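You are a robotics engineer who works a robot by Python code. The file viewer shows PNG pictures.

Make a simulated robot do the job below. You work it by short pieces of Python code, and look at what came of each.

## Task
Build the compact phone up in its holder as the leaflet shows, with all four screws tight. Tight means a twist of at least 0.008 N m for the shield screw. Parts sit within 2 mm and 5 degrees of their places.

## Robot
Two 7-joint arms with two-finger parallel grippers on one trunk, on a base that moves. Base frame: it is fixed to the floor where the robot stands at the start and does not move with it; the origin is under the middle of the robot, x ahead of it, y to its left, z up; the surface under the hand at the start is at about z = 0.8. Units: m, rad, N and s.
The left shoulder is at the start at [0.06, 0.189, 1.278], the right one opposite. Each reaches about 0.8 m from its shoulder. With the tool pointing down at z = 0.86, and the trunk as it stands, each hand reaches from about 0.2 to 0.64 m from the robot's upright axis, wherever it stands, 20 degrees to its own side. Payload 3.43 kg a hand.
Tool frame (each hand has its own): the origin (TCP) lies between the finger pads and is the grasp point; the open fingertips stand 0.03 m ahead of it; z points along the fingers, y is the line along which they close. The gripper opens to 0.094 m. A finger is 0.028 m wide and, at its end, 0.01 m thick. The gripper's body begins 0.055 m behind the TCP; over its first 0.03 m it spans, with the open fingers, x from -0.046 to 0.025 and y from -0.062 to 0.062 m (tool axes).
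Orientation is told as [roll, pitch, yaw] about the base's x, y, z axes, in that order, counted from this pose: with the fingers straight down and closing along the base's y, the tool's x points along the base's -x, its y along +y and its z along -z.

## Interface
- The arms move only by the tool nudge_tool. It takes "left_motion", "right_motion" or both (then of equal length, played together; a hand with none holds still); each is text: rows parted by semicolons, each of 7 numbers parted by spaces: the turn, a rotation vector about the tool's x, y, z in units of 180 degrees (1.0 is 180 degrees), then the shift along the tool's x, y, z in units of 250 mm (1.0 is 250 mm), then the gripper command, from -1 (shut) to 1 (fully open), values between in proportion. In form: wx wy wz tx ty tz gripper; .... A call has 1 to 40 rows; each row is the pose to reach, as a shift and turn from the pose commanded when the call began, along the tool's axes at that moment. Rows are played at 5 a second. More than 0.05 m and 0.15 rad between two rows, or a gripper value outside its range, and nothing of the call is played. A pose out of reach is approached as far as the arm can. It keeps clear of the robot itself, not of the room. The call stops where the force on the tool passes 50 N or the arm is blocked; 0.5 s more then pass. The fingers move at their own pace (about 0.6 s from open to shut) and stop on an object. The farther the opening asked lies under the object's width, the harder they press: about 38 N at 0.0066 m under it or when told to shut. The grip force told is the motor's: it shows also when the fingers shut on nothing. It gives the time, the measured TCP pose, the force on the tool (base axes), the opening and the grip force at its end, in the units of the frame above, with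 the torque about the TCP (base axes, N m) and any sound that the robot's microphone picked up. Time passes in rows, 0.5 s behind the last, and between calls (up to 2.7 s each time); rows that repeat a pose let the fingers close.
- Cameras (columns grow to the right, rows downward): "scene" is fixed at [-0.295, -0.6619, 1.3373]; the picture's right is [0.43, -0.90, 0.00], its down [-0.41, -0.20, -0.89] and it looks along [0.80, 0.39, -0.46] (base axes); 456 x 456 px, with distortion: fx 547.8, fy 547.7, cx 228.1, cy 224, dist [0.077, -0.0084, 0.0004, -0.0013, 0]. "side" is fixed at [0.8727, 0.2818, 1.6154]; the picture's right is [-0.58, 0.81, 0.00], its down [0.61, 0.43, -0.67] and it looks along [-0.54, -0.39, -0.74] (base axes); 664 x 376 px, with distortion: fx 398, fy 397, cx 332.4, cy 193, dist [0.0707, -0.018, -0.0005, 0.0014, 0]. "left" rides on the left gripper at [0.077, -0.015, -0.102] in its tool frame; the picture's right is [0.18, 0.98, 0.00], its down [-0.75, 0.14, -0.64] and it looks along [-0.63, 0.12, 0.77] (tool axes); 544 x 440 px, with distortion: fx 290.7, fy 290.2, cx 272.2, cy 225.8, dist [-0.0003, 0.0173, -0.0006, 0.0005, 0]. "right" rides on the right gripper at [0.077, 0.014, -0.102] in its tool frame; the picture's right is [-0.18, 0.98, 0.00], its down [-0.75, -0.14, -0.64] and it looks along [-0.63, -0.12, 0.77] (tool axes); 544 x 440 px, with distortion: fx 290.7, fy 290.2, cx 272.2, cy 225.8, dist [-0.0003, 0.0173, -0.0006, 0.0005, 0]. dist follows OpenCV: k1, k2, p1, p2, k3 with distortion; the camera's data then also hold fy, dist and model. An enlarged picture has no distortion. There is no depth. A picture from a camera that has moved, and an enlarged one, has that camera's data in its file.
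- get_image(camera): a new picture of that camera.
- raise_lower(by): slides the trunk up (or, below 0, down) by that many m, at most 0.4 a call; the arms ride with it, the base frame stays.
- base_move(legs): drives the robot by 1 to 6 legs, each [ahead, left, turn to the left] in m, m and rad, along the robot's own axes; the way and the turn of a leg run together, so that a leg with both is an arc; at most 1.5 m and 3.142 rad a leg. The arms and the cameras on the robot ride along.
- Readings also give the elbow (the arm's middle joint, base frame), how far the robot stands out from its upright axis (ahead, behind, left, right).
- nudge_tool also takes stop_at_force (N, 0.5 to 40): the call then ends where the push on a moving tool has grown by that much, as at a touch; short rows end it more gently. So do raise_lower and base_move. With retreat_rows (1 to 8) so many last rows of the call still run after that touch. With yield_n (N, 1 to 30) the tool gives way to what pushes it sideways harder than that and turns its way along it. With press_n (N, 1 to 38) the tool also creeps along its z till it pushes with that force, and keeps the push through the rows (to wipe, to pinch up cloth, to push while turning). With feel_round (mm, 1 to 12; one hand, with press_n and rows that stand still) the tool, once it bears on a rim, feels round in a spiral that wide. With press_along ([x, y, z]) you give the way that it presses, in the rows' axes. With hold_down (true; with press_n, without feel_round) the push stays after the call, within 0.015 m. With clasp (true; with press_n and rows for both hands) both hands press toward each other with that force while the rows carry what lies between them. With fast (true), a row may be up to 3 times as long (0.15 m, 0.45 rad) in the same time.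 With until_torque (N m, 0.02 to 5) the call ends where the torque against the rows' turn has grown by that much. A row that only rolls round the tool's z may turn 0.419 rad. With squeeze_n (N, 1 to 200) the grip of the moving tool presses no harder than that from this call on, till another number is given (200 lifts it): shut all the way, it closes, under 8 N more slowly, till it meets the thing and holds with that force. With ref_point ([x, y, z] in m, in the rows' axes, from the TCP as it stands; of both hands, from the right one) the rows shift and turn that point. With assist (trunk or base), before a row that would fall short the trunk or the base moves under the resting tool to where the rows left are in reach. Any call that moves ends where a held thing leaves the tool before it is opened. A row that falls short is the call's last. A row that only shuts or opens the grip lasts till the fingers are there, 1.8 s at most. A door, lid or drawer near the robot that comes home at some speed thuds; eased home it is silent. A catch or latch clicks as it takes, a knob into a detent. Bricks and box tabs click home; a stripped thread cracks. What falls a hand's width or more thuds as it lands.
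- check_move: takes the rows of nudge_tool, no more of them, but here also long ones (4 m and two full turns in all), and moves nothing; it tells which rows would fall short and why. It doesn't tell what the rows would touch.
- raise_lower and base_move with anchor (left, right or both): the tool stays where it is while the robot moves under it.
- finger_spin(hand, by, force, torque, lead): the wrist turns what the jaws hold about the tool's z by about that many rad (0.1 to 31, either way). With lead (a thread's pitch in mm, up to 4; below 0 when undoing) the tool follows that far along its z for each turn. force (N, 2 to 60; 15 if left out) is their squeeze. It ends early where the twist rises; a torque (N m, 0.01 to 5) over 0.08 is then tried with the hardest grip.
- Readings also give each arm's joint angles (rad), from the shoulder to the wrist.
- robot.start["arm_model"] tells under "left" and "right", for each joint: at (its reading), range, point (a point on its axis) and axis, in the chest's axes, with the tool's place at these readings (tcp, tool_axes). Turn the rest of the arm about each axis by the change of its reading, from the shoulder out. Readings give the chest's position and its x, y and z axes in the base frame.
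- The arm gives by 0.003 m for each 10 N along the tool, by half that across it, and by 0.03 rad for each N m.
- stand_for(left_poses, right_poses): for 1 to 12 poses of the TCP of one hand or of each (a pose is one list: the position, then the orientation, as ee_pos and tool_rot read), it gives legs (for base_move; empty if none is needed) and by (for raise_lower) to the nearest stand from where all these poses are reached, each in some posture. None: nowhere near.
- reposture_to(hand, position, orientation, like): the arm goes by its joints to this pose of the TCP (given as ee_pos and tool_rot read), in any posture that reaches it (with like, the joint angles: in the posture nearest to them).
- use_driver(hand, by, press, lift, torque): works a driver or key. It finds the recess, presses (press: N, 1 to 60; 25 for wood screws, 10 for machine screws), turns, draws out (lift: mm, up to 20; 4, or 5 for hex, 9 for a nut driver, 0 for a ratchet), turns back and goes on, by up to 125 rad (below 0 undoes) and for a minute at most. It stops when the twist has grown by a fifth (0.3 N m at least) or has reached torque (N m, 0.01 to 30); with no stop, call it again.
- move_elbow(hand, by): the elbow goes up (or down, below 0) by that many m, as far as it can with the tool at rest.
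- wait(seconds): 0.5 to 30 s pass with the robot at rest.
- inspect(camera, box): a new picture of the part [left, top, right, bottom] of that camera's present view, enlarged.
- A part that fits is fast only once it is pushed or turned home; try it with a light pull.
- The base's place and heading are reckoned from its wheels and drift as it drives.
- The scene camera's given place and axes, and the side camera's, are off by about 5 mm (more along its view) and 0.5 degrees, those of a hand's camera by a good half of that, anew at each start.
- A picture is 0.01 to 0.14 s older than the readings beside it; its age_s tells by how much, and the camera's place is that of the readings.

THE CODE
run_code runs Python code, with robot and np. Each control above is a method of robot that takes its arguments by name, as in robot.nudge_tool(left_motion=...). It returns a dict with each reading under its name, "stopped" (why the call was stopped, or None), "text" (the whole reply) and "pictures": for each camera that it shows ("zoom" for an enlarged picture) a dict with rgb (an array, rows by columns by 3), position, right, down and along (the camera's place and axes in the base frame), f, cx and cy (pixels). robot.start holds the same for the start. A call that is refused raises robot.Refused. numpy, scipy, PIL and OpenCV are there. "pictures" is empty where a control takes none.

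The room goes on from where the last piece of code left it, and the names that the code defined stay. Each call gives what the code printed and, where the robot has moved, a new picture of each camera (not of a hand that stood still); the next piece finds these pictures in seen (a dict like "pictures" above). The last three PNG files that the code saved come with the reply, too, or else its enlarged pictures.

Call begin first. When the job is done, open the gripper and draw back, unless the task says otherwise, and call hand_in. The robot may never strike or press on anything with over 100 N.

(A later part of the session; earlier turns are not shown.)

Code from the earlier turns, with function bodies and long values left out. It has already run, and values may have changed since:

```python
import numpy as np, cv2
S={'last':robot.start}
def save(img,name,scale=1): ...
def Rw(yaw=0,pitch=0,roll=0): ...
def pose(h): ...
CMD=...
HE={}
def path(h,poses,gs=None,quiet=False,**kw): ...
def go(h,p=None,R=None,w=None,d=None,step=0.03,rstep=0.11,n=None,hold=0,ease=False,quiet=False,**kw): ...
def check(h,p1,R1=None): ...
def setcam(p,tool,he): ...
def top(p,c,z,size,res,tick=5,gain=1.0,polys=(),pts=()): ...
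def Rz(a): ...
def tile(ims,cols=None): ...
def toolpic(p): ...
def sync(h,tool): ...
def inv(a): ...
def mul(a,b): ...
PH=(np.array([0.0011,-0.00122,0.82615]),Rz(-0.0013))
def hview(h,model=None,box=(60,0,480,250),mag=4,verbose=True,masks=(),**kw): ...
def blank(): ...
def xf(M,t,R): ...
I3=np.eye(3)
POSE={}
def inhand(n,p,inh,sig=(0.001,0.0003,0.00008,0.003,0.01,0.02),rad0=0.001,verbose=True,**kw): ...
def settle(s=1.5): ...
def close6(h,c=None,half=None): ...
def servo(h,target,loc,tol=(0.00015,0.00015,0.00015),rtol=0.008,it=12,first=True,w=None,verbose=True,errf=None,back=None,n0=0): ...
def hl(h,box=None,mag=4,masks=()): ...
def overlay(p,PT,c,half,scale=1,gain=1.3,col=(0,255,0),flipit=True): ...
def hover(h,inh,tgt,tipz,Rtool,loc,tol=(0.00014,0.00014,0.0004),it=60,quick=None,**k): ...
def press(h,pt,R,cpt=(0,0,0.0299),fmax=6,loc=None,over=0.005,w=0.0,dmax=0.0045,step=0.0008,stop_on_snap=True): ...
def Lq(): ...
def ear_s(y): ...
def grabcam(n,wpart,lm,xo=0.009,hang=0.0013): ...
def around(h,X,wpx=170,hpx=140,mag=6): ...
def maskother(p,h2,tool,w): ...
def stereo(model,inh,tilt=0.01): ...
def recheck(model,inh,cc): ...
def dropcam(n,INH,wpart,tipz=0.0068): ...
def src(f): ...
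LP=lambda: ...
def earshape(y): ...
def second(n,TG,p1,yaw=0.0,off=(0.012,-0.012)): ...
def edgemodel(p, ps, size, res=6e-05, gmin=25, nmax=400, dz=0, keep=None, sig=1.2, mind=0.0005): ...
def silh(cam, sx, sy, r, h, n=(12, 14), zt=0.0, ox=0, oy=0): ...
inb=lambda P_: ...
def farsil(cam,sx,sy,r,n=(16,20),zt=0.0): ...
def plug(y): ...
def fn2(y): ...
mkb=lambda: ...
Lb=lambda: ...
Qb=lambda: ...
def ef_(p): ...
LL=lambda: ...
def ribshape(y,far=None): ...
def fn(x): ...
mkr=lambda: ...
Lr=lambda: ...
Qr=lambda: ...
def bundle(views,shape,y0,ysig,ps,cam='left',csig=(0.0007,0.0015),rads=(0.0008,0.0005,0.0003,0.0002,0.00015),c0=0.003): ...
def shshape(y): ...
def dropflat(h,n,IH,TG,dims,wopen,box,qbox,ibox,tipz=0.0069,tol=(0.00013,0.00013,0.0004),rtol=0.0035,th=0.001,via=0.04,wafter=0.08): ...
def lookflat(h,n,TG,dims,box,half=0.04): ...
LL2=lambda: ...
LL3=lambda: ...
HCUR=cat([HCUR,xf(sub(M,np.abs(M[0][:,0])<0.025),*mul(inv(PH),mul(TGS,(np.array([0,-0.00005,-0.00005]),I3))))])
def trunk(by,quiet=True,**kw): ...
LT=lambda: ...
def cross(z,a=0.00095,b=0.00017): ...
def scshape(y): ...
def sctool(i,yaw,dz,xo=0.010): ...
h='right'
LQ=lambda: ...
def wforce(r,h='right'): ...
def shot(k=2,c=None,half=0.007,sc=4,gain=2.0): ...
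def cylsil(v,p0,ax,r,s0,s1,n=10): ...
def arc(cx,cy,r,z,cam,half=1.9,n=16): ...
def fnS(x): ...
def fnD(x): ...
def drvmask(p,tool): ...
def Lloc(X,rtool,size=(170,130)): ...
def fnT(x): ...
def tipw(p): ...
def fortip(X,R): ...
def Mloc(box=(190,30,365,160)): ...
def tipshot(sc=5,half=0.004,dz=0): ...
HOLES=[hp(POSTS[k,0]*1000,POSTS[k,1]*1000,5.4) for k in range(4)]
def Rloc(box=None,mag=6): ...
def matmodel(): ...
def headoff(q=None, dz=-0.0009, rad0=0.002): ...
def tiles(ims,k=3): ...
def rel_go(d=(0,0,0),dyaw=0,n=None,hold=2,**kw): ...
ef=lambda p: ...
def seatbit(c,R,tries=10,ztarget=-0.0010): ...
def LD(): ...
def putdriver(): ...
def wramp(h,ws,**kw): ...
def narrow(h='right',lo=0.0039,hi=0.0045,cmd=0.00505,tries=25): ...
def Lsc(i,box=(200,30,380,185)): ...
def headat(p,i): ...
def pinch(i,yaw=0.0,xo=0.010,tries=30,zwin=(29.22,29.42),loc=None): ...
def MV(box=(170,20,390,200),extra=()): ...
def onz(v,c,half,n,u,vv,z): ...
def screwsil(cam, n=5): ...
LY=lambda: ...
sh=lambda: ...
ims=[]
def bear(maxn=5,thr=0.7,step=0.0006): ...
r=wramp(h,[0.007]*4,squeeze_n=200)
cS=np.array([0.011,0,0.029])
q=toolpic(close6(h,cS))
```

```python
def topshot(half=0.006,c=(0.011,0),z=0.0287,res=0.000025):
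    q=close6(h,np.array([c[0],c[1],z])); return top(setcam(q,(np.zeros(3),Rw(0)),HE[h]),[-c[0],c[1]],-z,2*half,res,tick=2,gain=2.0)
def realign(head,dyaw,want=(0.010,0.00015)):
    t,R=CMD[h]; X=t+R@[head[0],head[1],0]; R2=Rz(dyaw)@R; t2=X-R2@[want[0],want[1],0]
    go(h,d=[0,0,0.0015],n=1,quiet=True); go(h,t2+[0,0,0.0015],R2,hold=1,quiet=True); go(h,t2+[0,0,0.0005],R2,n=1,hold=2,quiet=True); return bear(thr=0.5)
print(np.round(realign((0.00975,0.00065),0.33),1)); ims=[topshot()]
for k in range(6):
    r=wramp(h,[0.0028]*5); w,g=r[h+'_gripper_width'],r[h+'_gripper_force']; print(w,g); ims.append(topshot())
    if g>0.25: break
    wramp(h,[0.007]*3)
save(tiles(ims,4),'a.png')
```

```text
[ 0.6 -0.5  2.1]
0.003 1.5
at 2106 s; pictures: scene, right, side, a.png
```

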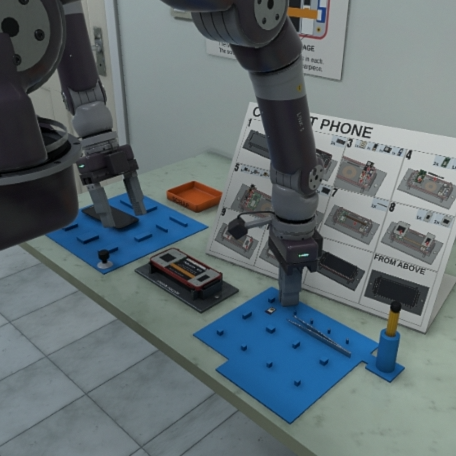

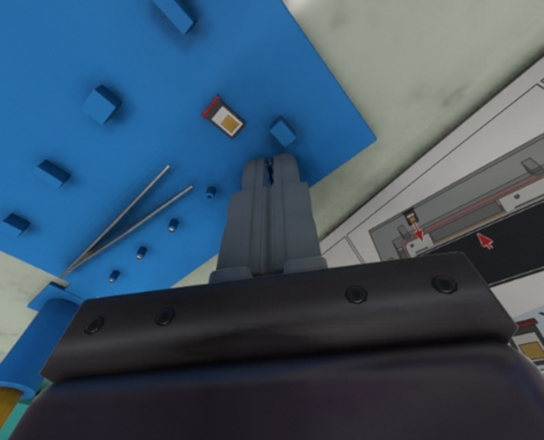

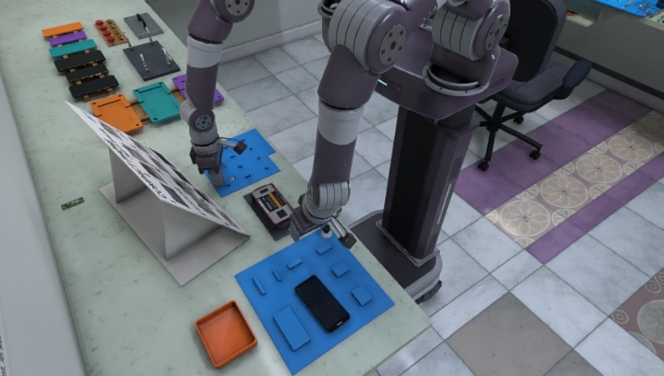

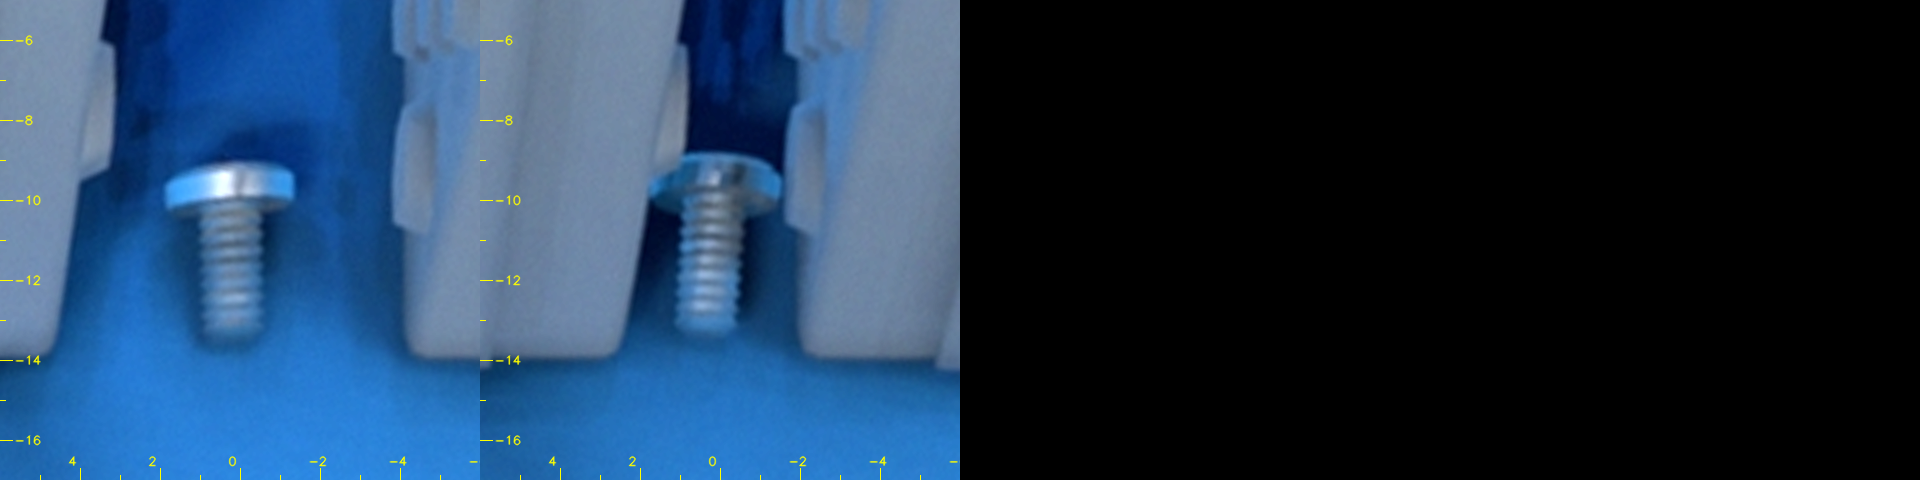

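```python
r=go(h,d=[0,0,0.0035],n=3,hold=2); ims=[topshot()]
for s in (5,10,15):
    settle(s); print(S['last'][h+'_gripper_width'],S['last'][h+'_gripper_force']); ims.append(topshot())
save(tiles(ims,4),'a.png')
```

```text
R t=2107 cmd [  78.22 -172.59  835.05] [ 0.    0.   -0.54] rd-cmd [1.  0.6 0.5] F [-0.1 -0.2  0.3] w=3.2 gf=1.2  
0.0032 1.8
0.0032 1.0
0.0032 1.7
at 2137 s; pictures: scene, side, a.png
```

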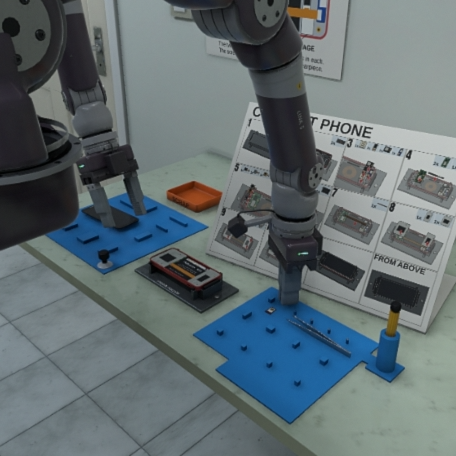

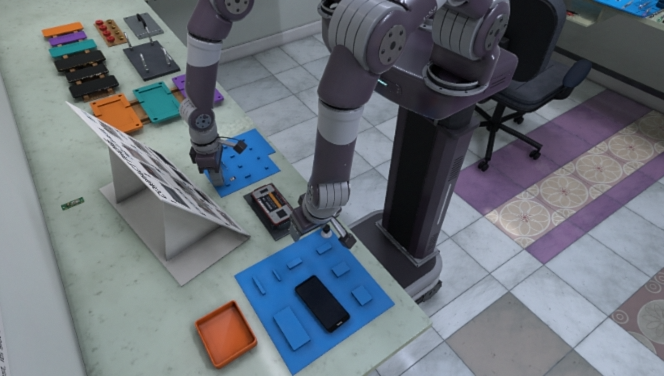

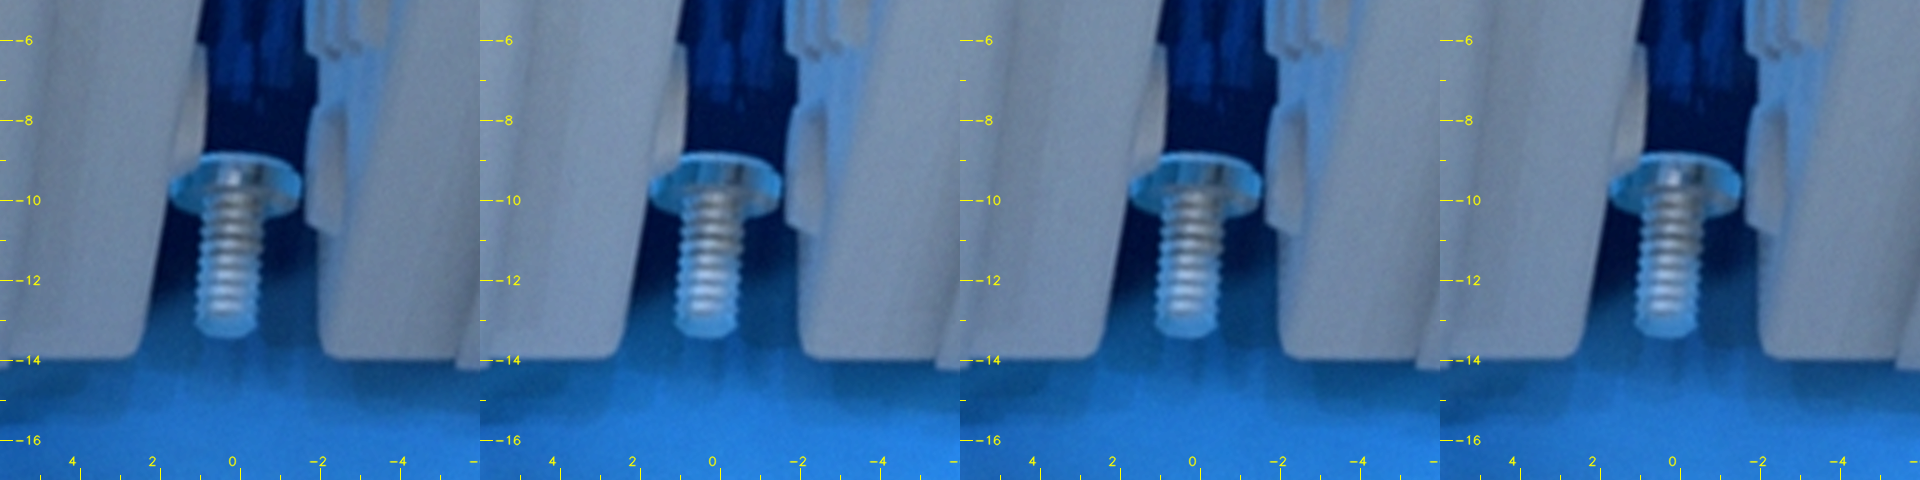

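```python
go(h,d=[0,0,-0.002],n=2,hold=1,quiet=True); print(np.round(bear(),1))
wramp(h,[0.007]*3); LYtool=CMD[h]; a=topshot()
go(h,d=[0,0,0.02],step=0.005,quiet=True)
def pinch(i,yaw=0.0,xo=0.010,tries=60,zwin=(29.17,29.36),loc=None,fwin=(0.6,2.3),cmd=0.0028):
    loc=loc or (lambda:Lsc(i)); c=POSE['sc%d'%i]
    T=sctool(i,yaw,0.00068,xo); T=(T[0]-T[1]@[0,0.00015,0],T[1])
    go(h,T[0]+[0,0,0.012],T[1],hold=1,quiet=True,step=0.01,w=0.0068)
    go(h,T[0]+[0,0,0.005],T[1],hold=4,quiet=True,step=0.004); p=loc(); assert p['q_fit']>0.55; sync(h,p['tool'])
    for k in range(tries):
        r=path(h,[(T[0]+[0,0,0.0015],T[1])]*2+[(T[0]+[0,0,0.0006],T[1])]+[T]*6,quiet=True)
        p=loc(); s=mul(inv(p['tool']),c)[0]*1000; F=wforce(r)
        e=p['tool'][0]-T[0]; e[2]+=0 if F[2]<0.7 else -F[2]*0.0003
        ok=zwin[0]<s[2]<zwin[1] and abs(s[1]-0.15)<0.3 and F[2]<1
        print('   at',np.round(s,2),np.round(F,1),r[h+'_gripper_width'],ok)
        if ok:
            hd=mul(inv(p['tool']),(headat(p,i),I3))[0]*1000; a=shot(1,half=0.006)
            r=wramp(h,[cmd]*4); w,g=r[h+'_gripper_width'],r[h+'_gripper_force']; p2=loc(); s2=mul(inv(p2['tool']),c)[0]*1000
            print('   head',np.round(hd,2),'closed',w,g,np.round(s2,2),np.round(wforce(r),1))
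            if fwin[0]<g<fwin[1] and 0.0028<w<0.0035:
                save(tile([a,shot(1,half=0.006)]),'a.png'); return p2,s2,hd
            wramp(h,[0.0068]*3)
        CMD[h]=(CMD[h][0]+e/min(k+2.5,7),CMD[h][1])
    blank(); return None
res=pinch(1)
```

```text
[ 0.9 -0.5  1.4]
   at [ 9.93  0.45 29.59] [ 0.3 -0.2 -0.1] 0.006 False
   at [ 9.49 -0.09 29.82] [ 0.4 -0.   0.2] 0.006 False
   at [ 9.28  0.54 29.31] [ 0.2  0.1 -0.2] 0.006 False
   at [ 9.82  0.08 29.29] [ 0.   0.  -0.2] 0.006 True
   head [ 9.73  0.2  29.29] closed 0.0025 0.4 [ 9.69  0.08 29.87] [ 0.2 -0.2  0.1]
   at [ 9.93  0.5  29.05] [ 0.2 -0.   0. ] 0.0073 False
   at [10.36 -0.75 29.08] [-0.4  0.  -0.1] 0.0073 False
   at [ 9.63  0.27 29.32] [0.  0.1 0. ] 0.0073 True
   head [ 9.67  0.57 29.32] closed 0.0032 0.5 [ 9.94  0.44 29.35] [-0.  -0.1 -0. ]
   at [ 9.16  0.03 29.46] [ 0.  -0.1 -0.2] 0.006 False
   at [ 9.38  0.22 29.58] [0.2 0.  0. ] 0.006 False
   at [ 9.82  0.35 29.77] [ 0.1 -0.1  0.2] 0.006 False
   at [ 9.63  0.17 29.25] [ 0.  -0.1  0.2] 0.006 True
   head [ 9.68 -0.04 29.25] closed 0.0027 2.4 [10.27 -0.03 29.49] [-0.1 -0.   0.2]
   at [ 9.54 -0.14 29.05] [-0.1 -0.  -0.2] 0.0057 False
   at [10.    0.07 29.12] [-0.3  0.1  0.2] 0.0057 False
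   at [ 9.76  0.26 29.18] [ 0.  -0.1 -0. ] 0.0057 True
   head [ 9.71  0.45 29.18] closed 0.0034 0.0 [ 9.78  0.52 29.21] [-0.1 -0.1 -0.2]
   at [ 9.52  0.23 28.95] [-0.3  0.1  0.2] 0.0068 False
   at [10.4  -0.3  29.06] [-0.1 -0.3  0.1] 0.0068 False
   at [ 9.77  0.1  29.05] [-0.1 -0.1  0.2] 0.0068 False
   at [ 9.95  0.43 29.61] [-0.1 -0.1  0. ] 0.0068 False
   at [ 9.84 -0.04 29.85] [-0.1  0.   0.2] 0.0068 False
   at [ 9.68  0.27 28.89] [-0.2  0.1  0.1] 0.0068 False
   at [10.45  0.02 29.39] [ 0.1  0.1 -0. ] 0.0068 False
   at [10.18  0.28 29.36] [-0.1  0.  -0.1] 0.0068 True
   head [10.06  0.04 29.36] closed 0.003 3.6 [ 9.82  0.14 29.45] [ 0.1 -0.  -0. ]
   at [ 9.72  0.5  29.43] [-0.2  0.2  0.2] 0.0059 False
   at [ 9.44 -0.06 29.59] [-0.4  0.1  0. ] 0.0059 False
   at [ 9.93  0.13 29.67] [ 0.1  0.  -0.1] 0.0059 False
   at [ 9.68 -0.43 29.84] [ 0.4  0.5 -0.2] 0.0059 False
   at [10.2   0.31 29.27] [ 0.1 -0.1  0.3] 0.0059 True
   head [10.19  0.32 29.27] closed 0.0028 3.1 [ 9.47  0.11 29.37] [-0.1  0.3  0.4]
   at [ 9.7   0.55 29.41] [-0.1  0.  -0. ] 0.0057 False
   at [10.17  0.03 29.45] [0.  0.1 0.2] 0.0057 False
   at [10.45  0.38 28.96] [-0.   0.1  0. ] 0.0057 False
   at [10.13 -0.15 29.03] [ 0.  -0.  -0.1] 0.0057 False
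   at [ 9.84  0.67 29.05] [-0.4  0.3 -0. ] 0.0057 False
   at [10.28  0.61 29.34] [-0.   0.1 -0. ] 0.0057 False
   at [10.02  0.1  29.54] [ 0.3  0.1 -0.1] 0.0057 False
   at [ 9.52  0.36 29.07] [ 0.1 -0.1  0.1] 0.0057 False
   at [10.08 -0.1  29.08] [-0.1  0.2 -0.1] 0.0057 False
   at [ 9.79  0.14 29.67] [ 0.1  0.4 -0.1] 0.0057 False
   at [ 9.8   0.14 29.67] [0.1 0.1 0.2] 0.0057 False
   at [ 9.77  0.14 29.67] [-0.1  0.1  0. ] 0.0057 False
   at [ 9.9  -0.36 28.67] [ 0.  -0.4 -0.1] 0.0057 False
   at [ 9.72  0.22 29.18] [ 0.2  0.2 -0.1] 0.0057 True
   head [ 9.66  0.21 29.18] closed 0.0033 0.0 [ 9.68  0.35 29.28] [ 0.2 -0.2  0. ]
   at [10.32 -0.05 29.33] [ 0.2  0.1 -0. ] 0.0063 True
   head [10.22  0.04 29.33] closed 0.0048 7.7 [10.41  0.18 28.85] [0.4 0.3 0.1]
   at [ 9.98  0.6  29.17] [-0.2 -0.2  0.1] 0.0072 False
   at [ 9.73  0.05 29.35] [-0.   0.   0.1] 0.0072 True
   head [ 9.62  0.15 29.35] closed 0.0031 1.3 [ 9.56  0.13 29.21] [ 0.1 -0.   0.6]
at 2251 s; pictures: scene, right, side, a.png
```

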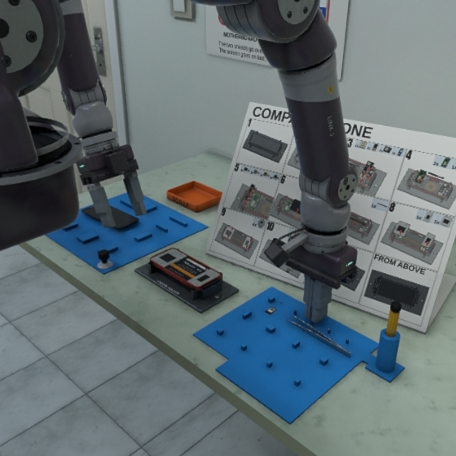

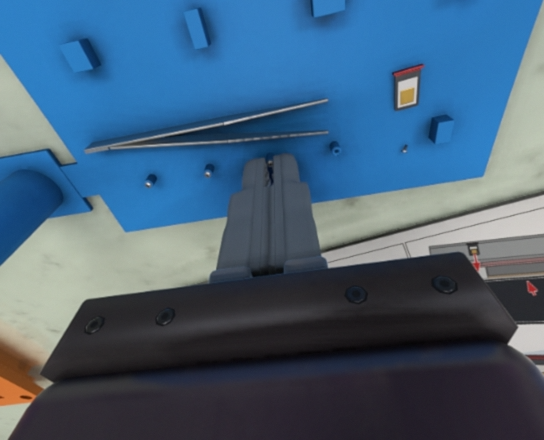

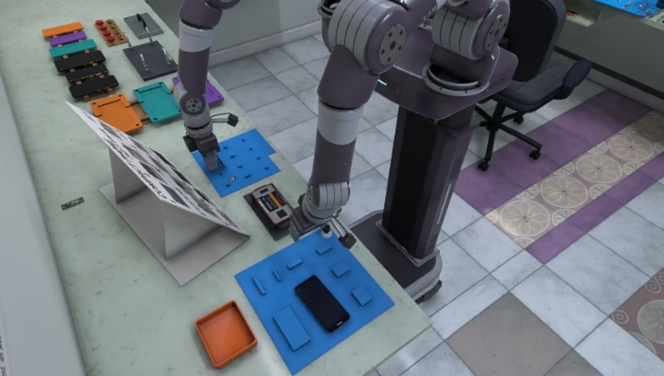

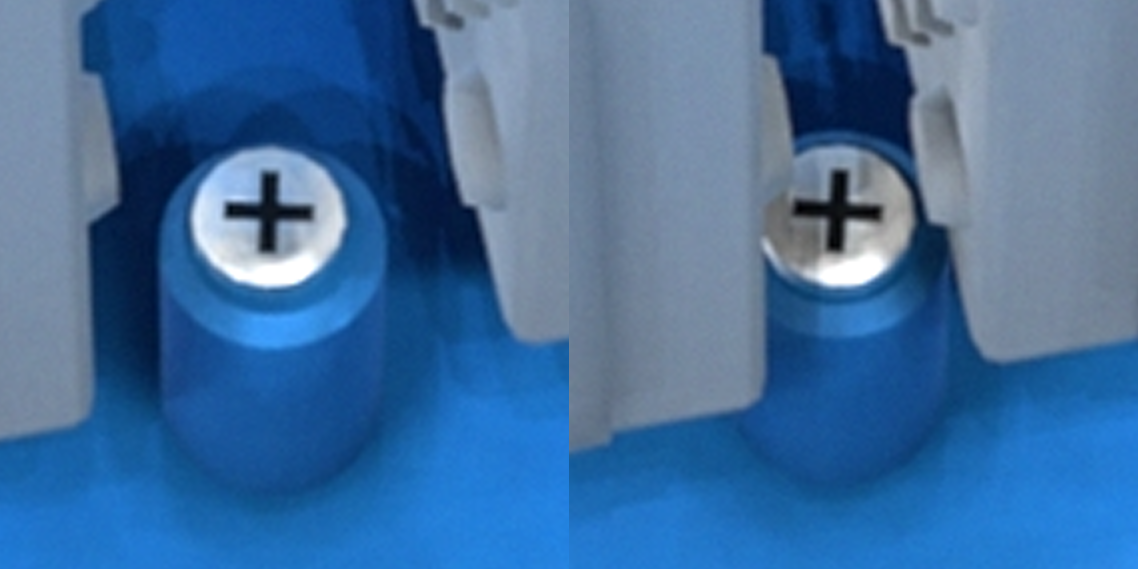

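```python
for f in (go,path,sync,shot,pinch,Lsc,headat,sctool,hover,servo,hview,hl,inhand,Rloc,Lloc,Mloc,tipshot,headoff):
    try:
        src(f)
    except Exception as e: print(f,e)
blank()
```

```text
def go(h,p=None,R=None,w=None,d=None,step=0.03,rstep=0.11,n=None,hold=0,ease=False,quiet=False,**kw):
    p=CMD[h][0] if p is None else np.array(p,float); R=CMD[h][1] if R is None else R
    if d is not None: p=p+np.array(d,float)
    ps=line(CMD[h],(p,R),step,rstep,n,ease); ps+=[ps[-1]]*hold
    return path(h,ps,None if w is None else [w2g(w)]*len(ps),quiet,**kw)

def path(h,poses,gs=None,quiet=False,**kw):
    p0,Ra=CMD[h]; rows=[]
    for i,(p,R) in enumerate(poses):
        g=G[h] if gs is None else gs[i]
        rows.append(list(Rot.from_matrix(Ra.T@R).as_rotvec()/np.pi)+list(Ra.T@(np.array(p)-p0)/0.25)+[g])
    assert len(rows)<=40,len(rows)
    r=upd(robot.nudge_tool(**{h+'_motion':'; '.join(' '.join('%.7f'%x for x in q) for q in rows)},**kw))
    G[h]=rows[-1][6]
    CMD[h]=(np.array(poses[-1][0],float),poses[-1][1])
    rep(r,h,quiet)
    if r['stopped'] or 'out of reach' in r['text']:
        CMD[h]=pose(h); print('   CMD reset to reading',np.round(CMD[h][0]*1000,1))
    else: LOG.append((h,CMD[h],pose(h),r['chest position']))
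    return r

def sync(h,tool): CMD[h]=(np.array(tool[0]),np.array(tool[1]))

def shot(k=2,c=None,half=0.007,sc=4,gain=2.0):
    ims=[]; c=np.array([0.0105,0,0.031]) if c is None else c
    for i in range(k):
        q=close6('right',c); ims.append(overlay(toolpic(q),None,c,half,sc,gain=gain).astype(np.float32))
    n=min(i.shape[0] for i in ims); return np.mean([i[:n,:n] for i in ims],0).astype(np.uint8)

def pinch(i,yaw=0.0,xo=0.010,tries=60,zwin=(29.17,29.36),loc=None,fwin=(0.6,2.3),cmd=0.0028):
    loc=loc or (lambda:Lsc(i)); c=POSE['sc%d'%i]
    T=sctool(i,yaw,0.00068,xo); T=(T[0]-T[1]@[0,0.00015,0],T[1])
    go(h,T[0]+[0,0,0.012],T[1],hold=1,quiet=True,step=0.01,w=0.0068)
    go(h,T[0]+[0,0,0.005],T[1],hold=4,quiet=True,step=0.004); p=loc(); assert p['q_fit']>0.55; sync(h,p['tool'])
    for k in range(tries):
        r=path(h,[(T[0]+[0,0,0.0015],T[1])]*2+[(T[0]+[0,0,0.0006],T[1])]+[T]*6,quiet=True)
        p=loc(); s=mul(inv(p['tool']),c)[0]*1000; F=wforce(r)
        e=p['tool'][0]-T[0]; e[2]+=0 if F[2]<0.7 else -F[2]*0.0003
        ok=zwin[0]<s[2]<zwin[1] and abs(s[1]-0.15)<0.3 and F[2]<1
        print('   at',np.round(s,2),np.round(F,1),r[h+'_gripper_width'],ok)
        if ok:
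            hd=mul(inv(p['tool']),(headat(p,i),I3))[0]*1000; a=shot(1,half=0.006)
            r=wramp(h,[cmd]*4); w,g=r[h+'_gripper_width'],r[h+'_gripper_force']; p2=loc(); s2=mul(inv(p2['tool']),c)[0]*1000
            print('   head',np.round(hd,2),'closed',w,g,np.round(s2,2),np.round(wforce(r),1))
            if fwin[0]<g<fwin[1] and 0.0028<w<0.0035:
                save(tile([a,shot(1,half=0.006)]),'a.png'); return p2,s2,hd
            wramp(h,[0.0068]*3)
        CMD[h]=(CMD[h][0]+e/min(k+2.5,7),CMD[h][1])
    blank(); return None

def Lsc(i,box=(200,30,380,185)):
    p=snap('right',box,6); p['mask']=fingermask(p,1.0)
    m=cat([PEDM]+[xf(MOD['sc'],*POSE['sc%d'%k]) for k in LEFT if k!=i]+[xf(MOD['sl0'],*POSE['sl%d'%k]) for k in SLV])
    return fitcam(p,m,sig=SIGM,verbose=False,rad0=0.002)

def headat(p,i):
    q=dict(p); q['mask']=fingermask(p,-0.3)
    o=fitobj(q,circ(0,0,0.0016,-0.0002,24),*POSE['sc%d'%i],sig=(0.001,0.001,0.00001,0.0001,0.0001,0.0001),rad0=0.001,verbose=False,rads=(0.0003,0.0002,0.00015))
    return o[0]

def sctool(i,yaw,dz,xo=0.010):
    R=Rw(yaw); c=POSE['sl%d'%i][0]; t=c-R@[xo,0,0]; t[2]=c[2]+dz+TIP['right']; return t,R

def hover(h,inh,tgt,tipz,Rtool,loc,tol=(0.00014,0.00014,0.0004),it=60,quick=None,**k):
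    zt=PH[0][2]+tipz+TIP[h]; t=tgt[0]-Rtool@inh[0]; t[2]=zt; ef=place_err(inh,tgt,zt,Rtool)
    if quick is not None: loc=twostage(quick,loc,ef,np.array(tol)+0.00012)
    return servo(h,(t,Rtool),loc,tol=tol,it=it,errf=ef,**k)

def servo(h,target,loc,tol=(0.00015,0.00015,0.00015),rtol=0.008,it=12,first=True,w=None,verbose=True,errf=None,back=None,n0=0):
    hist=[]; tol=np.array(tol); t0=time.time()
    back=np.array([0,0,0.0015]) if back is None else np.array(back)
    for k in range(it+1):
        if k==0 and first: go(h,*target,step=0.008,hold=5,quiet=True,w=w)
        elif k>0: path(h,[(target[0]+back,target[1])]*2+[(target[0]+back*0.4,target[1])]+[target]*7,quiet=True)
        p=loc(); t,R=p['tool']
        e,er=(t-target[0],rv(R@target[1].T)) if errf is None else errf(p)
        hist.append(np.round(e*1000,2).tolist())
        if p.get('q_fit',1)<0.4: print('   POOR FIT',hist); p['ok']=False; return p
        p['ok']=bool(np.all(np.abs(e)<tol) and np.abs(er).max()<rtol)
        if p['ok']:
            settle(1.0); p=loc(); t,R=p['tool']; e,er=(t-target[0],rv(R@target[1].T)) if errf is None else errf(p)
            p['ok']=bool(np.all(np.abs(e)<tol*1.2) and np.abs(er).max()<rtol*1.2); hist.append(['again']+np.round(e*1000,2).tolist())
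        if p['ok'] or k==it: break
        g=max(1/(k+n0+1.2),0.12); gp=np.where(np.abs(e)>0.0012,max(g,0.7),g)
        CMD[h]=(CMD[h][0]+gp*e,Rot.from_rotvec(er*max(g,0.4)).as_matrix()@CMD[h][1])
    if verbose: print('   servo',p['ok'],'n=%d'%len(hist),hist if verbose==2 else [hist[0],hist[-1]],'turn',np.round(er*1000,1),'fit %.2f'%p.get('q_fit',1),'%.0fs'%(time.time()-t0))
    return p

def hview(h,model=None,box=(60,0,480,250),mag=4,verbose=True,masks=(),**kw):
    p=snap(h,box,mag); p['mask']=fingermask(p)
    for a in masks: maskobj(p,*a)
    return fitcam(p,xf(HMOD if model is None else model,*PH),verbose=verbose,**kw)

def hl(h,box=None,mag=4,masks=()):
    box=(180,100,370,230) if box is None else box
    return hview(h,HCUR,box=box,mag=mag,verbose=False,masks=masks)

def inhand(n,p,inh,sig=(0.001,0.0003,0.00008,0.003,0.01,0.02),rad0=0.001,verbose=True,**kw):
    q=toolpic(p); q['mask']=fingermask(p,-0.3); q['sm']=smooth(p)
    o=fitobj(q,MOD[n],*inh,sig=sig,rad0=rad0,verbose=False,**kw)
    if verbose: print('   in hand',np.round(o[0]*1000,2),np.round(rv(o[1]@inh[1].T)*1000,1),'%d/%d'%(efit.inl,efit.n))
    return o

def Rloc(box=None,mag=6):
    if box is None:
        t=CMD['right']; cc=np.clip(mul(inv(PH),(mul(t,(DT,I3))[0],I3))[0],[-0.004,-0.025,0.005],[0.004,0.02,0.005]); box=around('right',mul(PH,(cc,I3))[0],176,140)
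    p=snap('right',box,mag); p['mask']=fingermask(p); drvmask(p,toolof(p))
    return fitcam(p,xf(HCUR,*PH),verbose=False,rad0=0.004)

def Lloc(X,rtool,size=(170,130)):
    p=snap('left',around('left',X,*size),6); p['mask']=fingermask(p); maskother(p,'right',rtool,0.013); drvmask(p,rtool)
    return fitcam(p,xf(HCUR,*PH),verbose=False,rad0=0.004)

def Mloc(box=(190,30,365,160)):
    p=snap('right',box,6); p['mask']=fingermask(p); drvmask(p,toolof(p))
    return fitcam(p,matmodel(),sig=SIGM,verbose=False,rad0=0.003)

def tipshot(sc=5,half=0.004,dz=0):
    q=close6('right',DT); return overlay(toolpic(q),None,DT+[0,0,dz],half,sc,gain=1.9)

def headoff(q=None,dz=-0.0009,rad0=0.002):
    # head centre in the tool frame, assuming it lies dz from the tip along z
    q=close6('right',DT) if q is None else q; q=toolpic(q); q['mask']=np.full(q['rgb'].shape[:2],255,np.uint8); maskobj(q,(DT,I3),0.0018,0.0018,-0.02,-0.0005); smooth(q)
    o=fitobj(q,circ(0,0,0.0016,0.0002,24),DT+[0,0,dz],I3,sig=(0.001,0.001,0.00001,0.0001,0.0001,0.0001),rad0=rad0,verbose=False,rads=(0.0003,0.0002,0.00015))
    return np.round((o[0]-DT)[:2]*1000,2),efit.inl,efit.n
at 2251 s; pictures: z.png
```

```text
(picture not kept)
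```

```python
a=shot(1,half=0.006)
r=go(h,d=[0,0,0.025],n=1,hold=3,quiet=True)
print(r[h+'_gripper_width'],r[h+'_gripper_force'],r['text'][:600])
b=shot(2,half=0.006)
save(tile([a,b]),'a.png')
```

```text
0.0031 1.3 time: 2252.1
left_ee_pos: [0.4554, -0.0818, 0.899]
left_tool_rot: [0.008, -0.396, -1.916]
left_force: [0.1, -0.7, 0.7]
left_mean force: [-0.14, 0.4, 0.22]
left_wrist_torque: [0.05, 0.02, 0.0]
left_gripper_width: 0.0598
left_gripper_force: 0.1
left_joint angles: [0.124, 0.73, 0.944, 1.312, 1.119, 0.442, -2.798]
left_elbow: [0.404, 0.0119, 1.3517]
right_ee_pos: [0.4039, -0.4824, 0.8662]
right_tool_rot: [-0.002, -0.002, -0.343]
right_force: [-0.2, -0.7, 0.3]
right_mean force: [-0.2, 0.14, 0.42]
right_wrist_torque: [-0.03, -0.01, 0.02]
right_gripper_width: 0.0031
right_gripper_force: 1.3
right_joi
at 2252 s; pictures: scene, right, side, a.png
```

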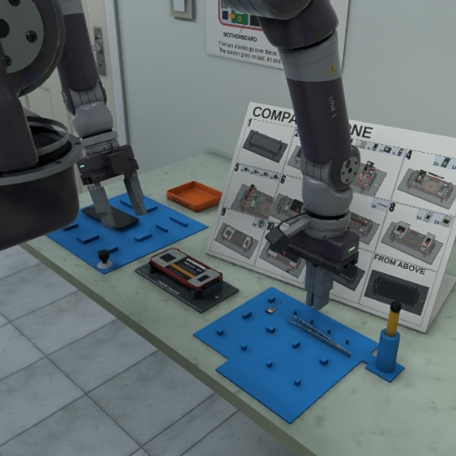

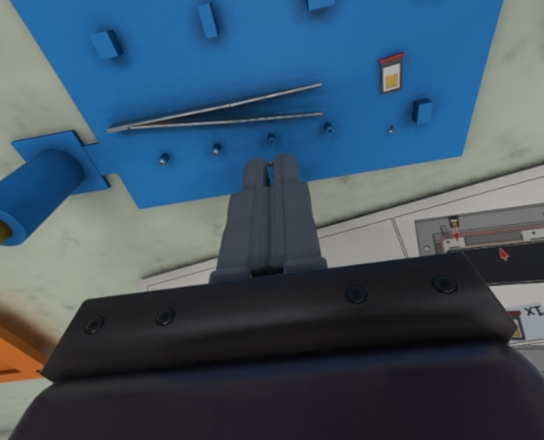

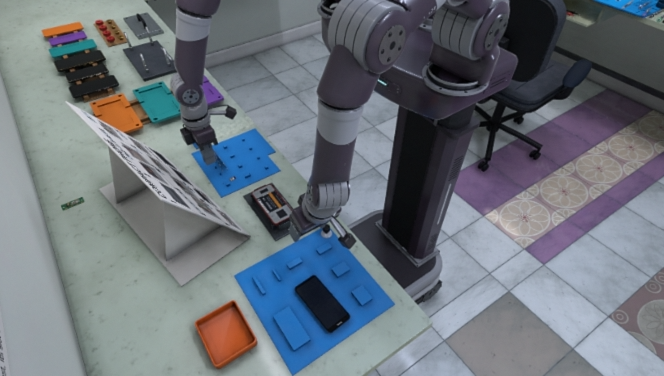

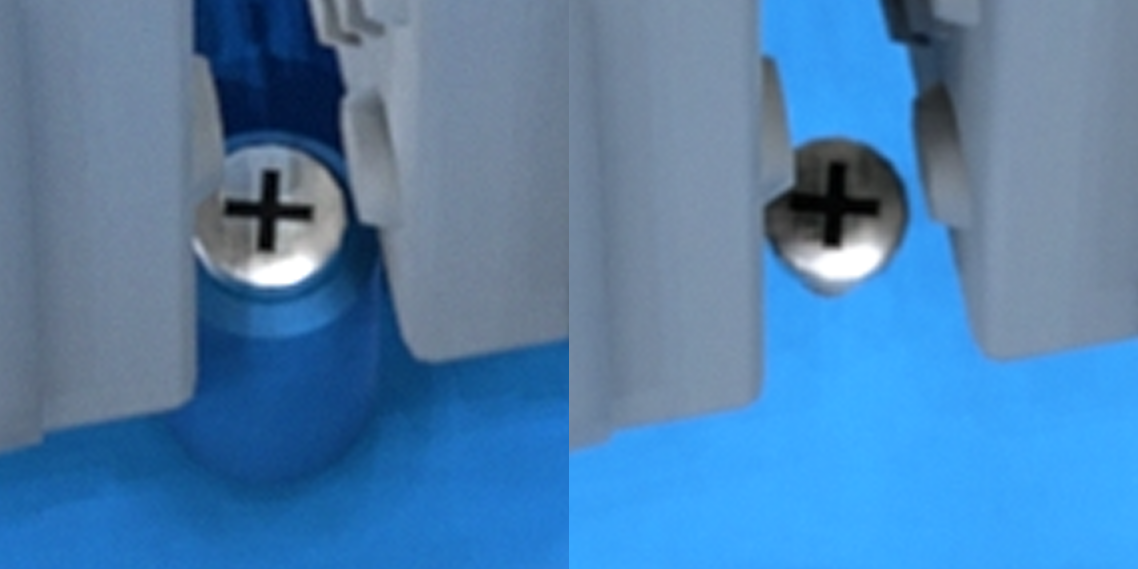

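```python
print(CMD['right'][0],CMD['left'][0],HOLES)
go(h,[0.069,-0.12,0.872],Rw(0),step=0.012,hold=1,quiet=True,ease=True)
go(h,[0.069,0.04,0.872],Rw(0),step=0.012,hold=3,quiet=True,ease=True)
r=S['last']; print(r[h+'_gripper_width'],r[h+'_gripper_force'])
b=shot(2,half=0.006)
t=pose(h); X=mul(t,(np.array([0.0096,0,0.031]),I3))[0]
q=close6('left',X); a=overlay(q,None,X,0.008,4,gain=1.8)
save(tile([b,a]),'a.png')
```

```text
[ 0.0705 -0.2345  0.8663] [-0.0123  0.16    0.8995] [array([0.0226, 0.0352, 0.8316]), array([-0.0203,  0.0353,  0.8316]), array([ 0.0165, -0.0614,  0.8316]), array([-0.021 , -0.0581,  0.8316])]
0.0031 1.2
Traceback (most recent call last):
  File "code200", line 7, in <module>
    q=close6('left',X); a=overlay(q,None,X,0.008,4,gain=1.8)
  File "code52", line 6, in close6
    m=zoom(h,box); m['rd']=pose(h); m['cmd']=CMD[h]; m['w']=S['last'][h+'_gripper_width']
  File "code8", line 19, in zoom
    r=robot.inspect(camera=cam,box=[int(round(b)) for b in box]); return wpic(r['pictures']['zoom'],cam)
Refused: -44 is not a number from 0 to 440
at 2259 s; pictures: scene, right, side, 8108_zoom.png, 8109_zoom.png
```

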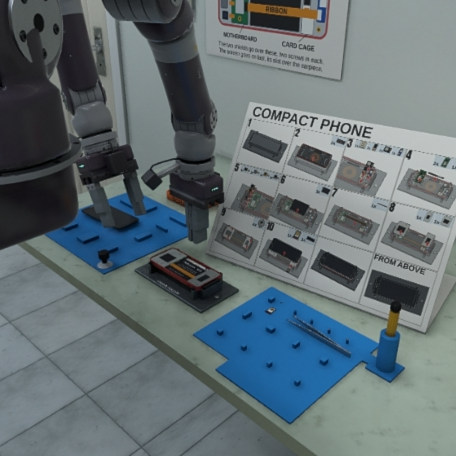

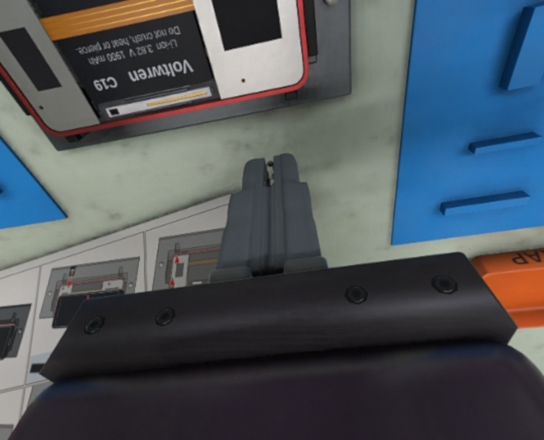

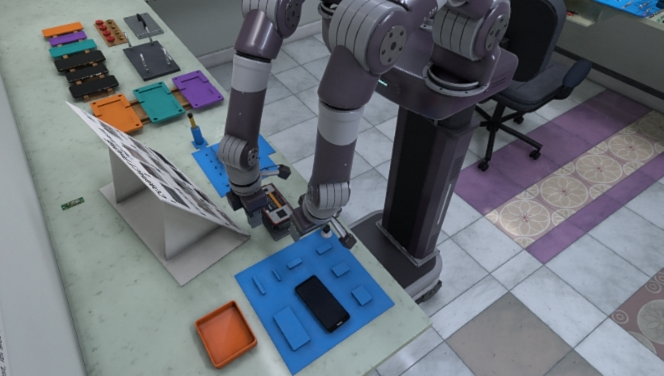

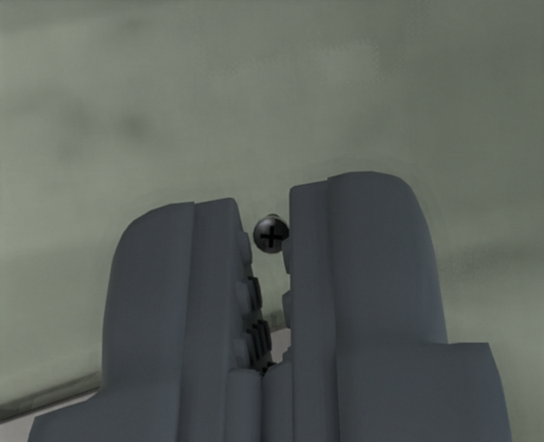

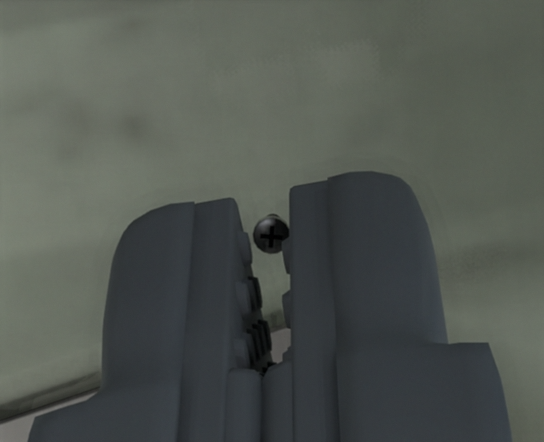

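```python
ST=np.array([0.0093,0.00015,0.0329])   # screw tip in the tool
def scpose(j,hgt,yaw=0.0,R=None):
    R=Rw(yaw) if R is None else R
    return HOLES[j]+[0,0,hgt]-R@ST,R
T=scpose(0,0.007); print(T[0])
go(h,T[0]+[0,0,0.002],T[1],step=0.008,hold=1,quiet=True,ease=True)
go(h,*T,step=0.008,hold=4,quiet=True)
p=hview(h,HCUR,box=(170,20,380,190),mag=5,rad0=0.005); sync(h,p['tool']); print(p['q_fit'],p['tool'][0]-T[0])
a=overlay(p,xf(HCUR,*PH),HOLES[0],0.012,3,gain=1.3)
X=mul(p['tool'],(ST,I3))[0]
q=Lloc(X,p['tool']); print(q['q_fit'],q['position'])
b=overlay(q,None,X,0.012,3,gain=1.5)
save(tile([a,b]),'a.png')
```

```text
[0.0319 0.035  0.8715]
   cam inl 376/418 tool [ 33.27  34.39 871.09] [ 0.0002 -0.003   0.0003] -cmd [ 1.33 -0.66 -0.36] [ 0.2 -3.   0.3]
0.8995215311004785 [ 0.0013 -0.0007 -0.0004]
0.515828677839851 [-0.0233  0.2657  0.9593]
at 2262 s; pictures: scene, right, side, a.png
```

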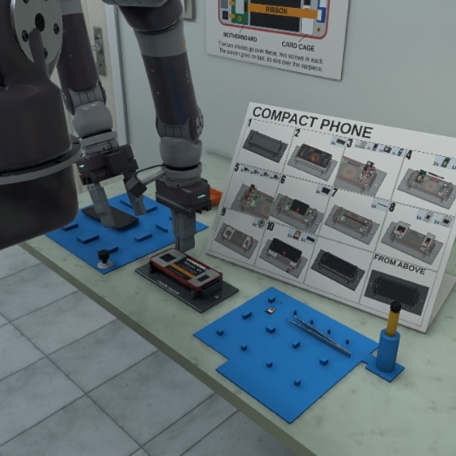

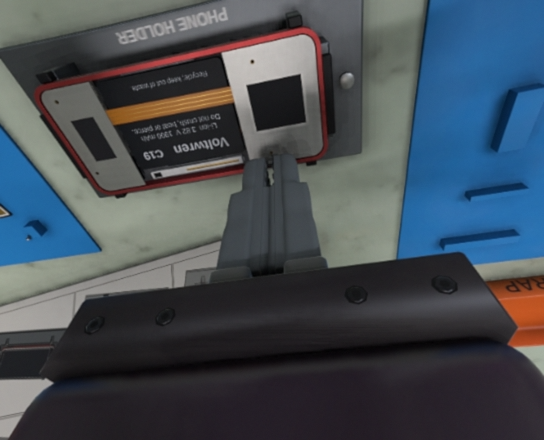

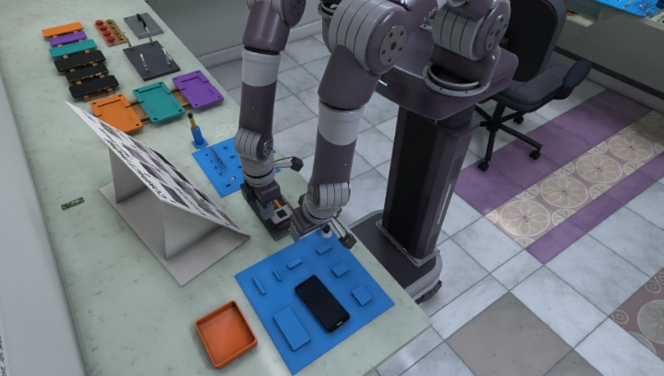

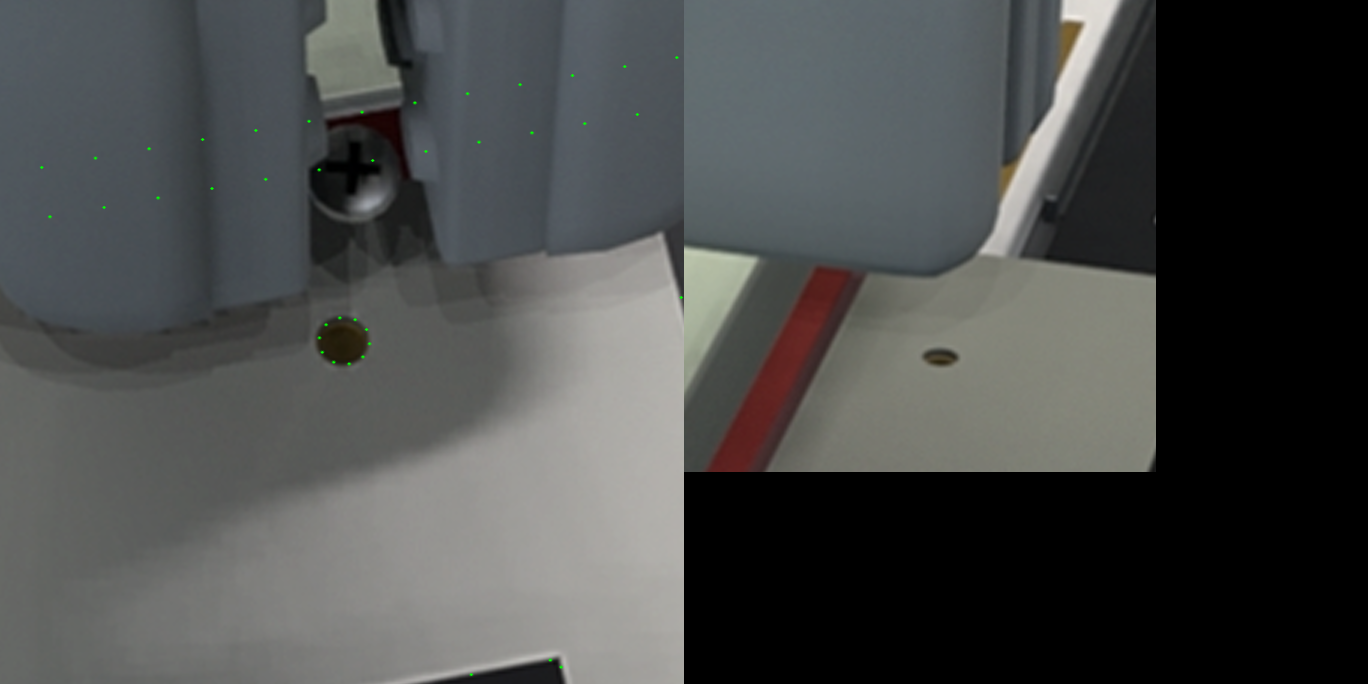

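```python
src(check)
for pt in (-0.8,-1.0):
    print(pt); check('left',np.array([0.0,0.15,0.90]),Rw(-np.pi/2,pt))
print(np.round(Rw(-np.pi/2,-1.0),2))
blank()
```

```text
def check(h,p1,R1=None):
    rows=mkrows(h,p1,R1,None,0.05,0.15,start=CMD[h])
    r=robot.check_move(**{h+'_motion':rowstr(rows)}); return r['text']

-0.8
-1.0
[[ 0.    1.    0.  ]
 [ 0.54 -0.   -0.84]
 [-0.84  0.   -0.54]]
at 2262 s; pictures: scene, side, z.png
```

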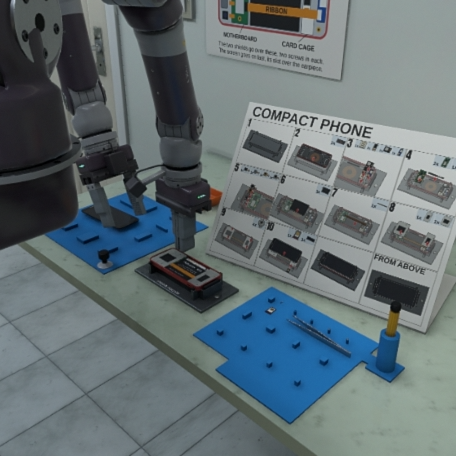

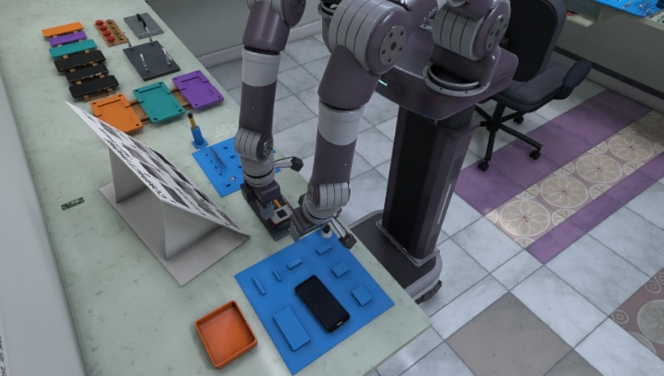

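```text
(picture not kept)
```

```python
for pt in (-0.8,-1.0):
    print(pt,check('left',np.array([0.0,0.15,0.90]),Rw(-np.pi/2,pt)))
print(check('left',np.array([0.02,0.13,0.875]),Rw(-np.pi/2,-1.0)))
blank()
```

```text
-0.8 every row is in reach
-1.0 left hand would fall short: row 5 (row 5: joint 6, 7 at its end (1 is at the shoulder); short by 0.001 m and 0.087 rad; another posture of the arm reaches the last pose; with assist the robot looks for a place from which the rows are in reach)
left hand would fall short: row 5 (row 5: joint 6 at its end (1 is at the shoulder); short by 0.008 m and 0.105 rad; another posture of the arm reaches the last pose; with assist the robot looks for a place from which the rows are in reach)
at 2262 s; pictures: scene, side, z.png
```

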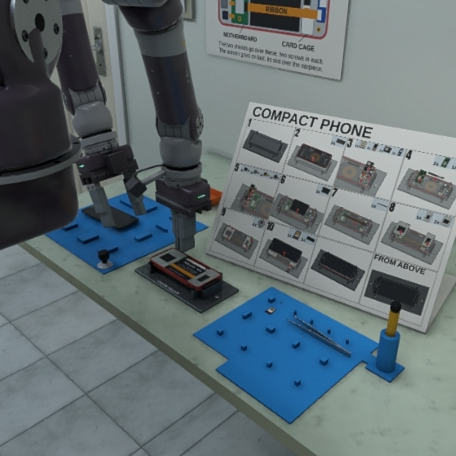

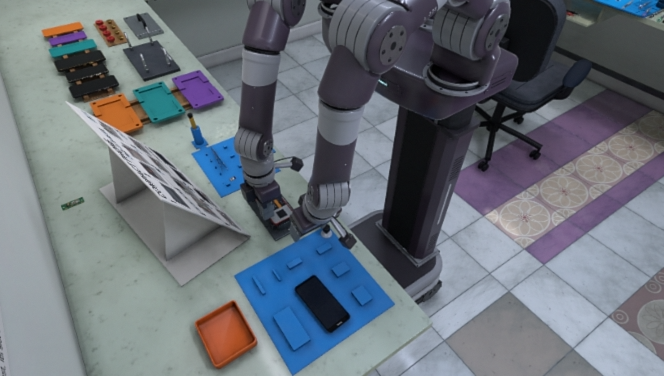

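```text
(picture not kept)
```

```python
RL=Rw(-np.pi/2,-0.8)
print(check('left',np.array([0.025,0.155,0.858]),RL))
go('left',[0.025,0.16,0.90],RL,step=0.01,rstep=0.06,hold=1,quiet=True)
go('left',[0.025,0.155,0.858],RL,step=0.008,hold=4,quiet=True,stop_at_force=6)
print(np.round(pose('left')[0]*1000,1))
p=hview(h,HCUR,box=(170,20,380,190),mag=5,rad0=0.003); sync(h,p['tool'])
X=mul(p['tool'],(ST,I3))[0]
q=close6('left',X); print(q['position'])
b=overlay(q,None,X,0.016,3,gain=1.6)
save(tile([b]),'a.png')
```

```text
every row is in reach
[ 22.3 155.1 857.1]
   cam inl 379/422 tool [ 33.29  34.54 871.05] [-0.0005 -0.0022  0.0001] -cmd [ 0.03  0.16 -0.04] [-0.6  0.8 -0.2]
Traceback (most recent call last):
  File "code204", line 8, in <module>
    q=close6('left',X); print(q['position'])
  File "code52", line 6, in close6
    m=zoom(h,box); m['rd']=pose(h); m['cmd']=CMD[h]; m['w']=S['last'][h+'_gripper_width']
  File "code8", line 19, in zoom
    r=robot.inspect(camera=cam,box=[int(round(b)) for b in box]); return wpic(r['pictures']['zoom'],cam)
Refused: -27 is not a number from 0 to 440
at 2267 s; pictures: scene, left, side, 8145_zoom.png, 8146_zoom.png, 8147_zoom.png
```

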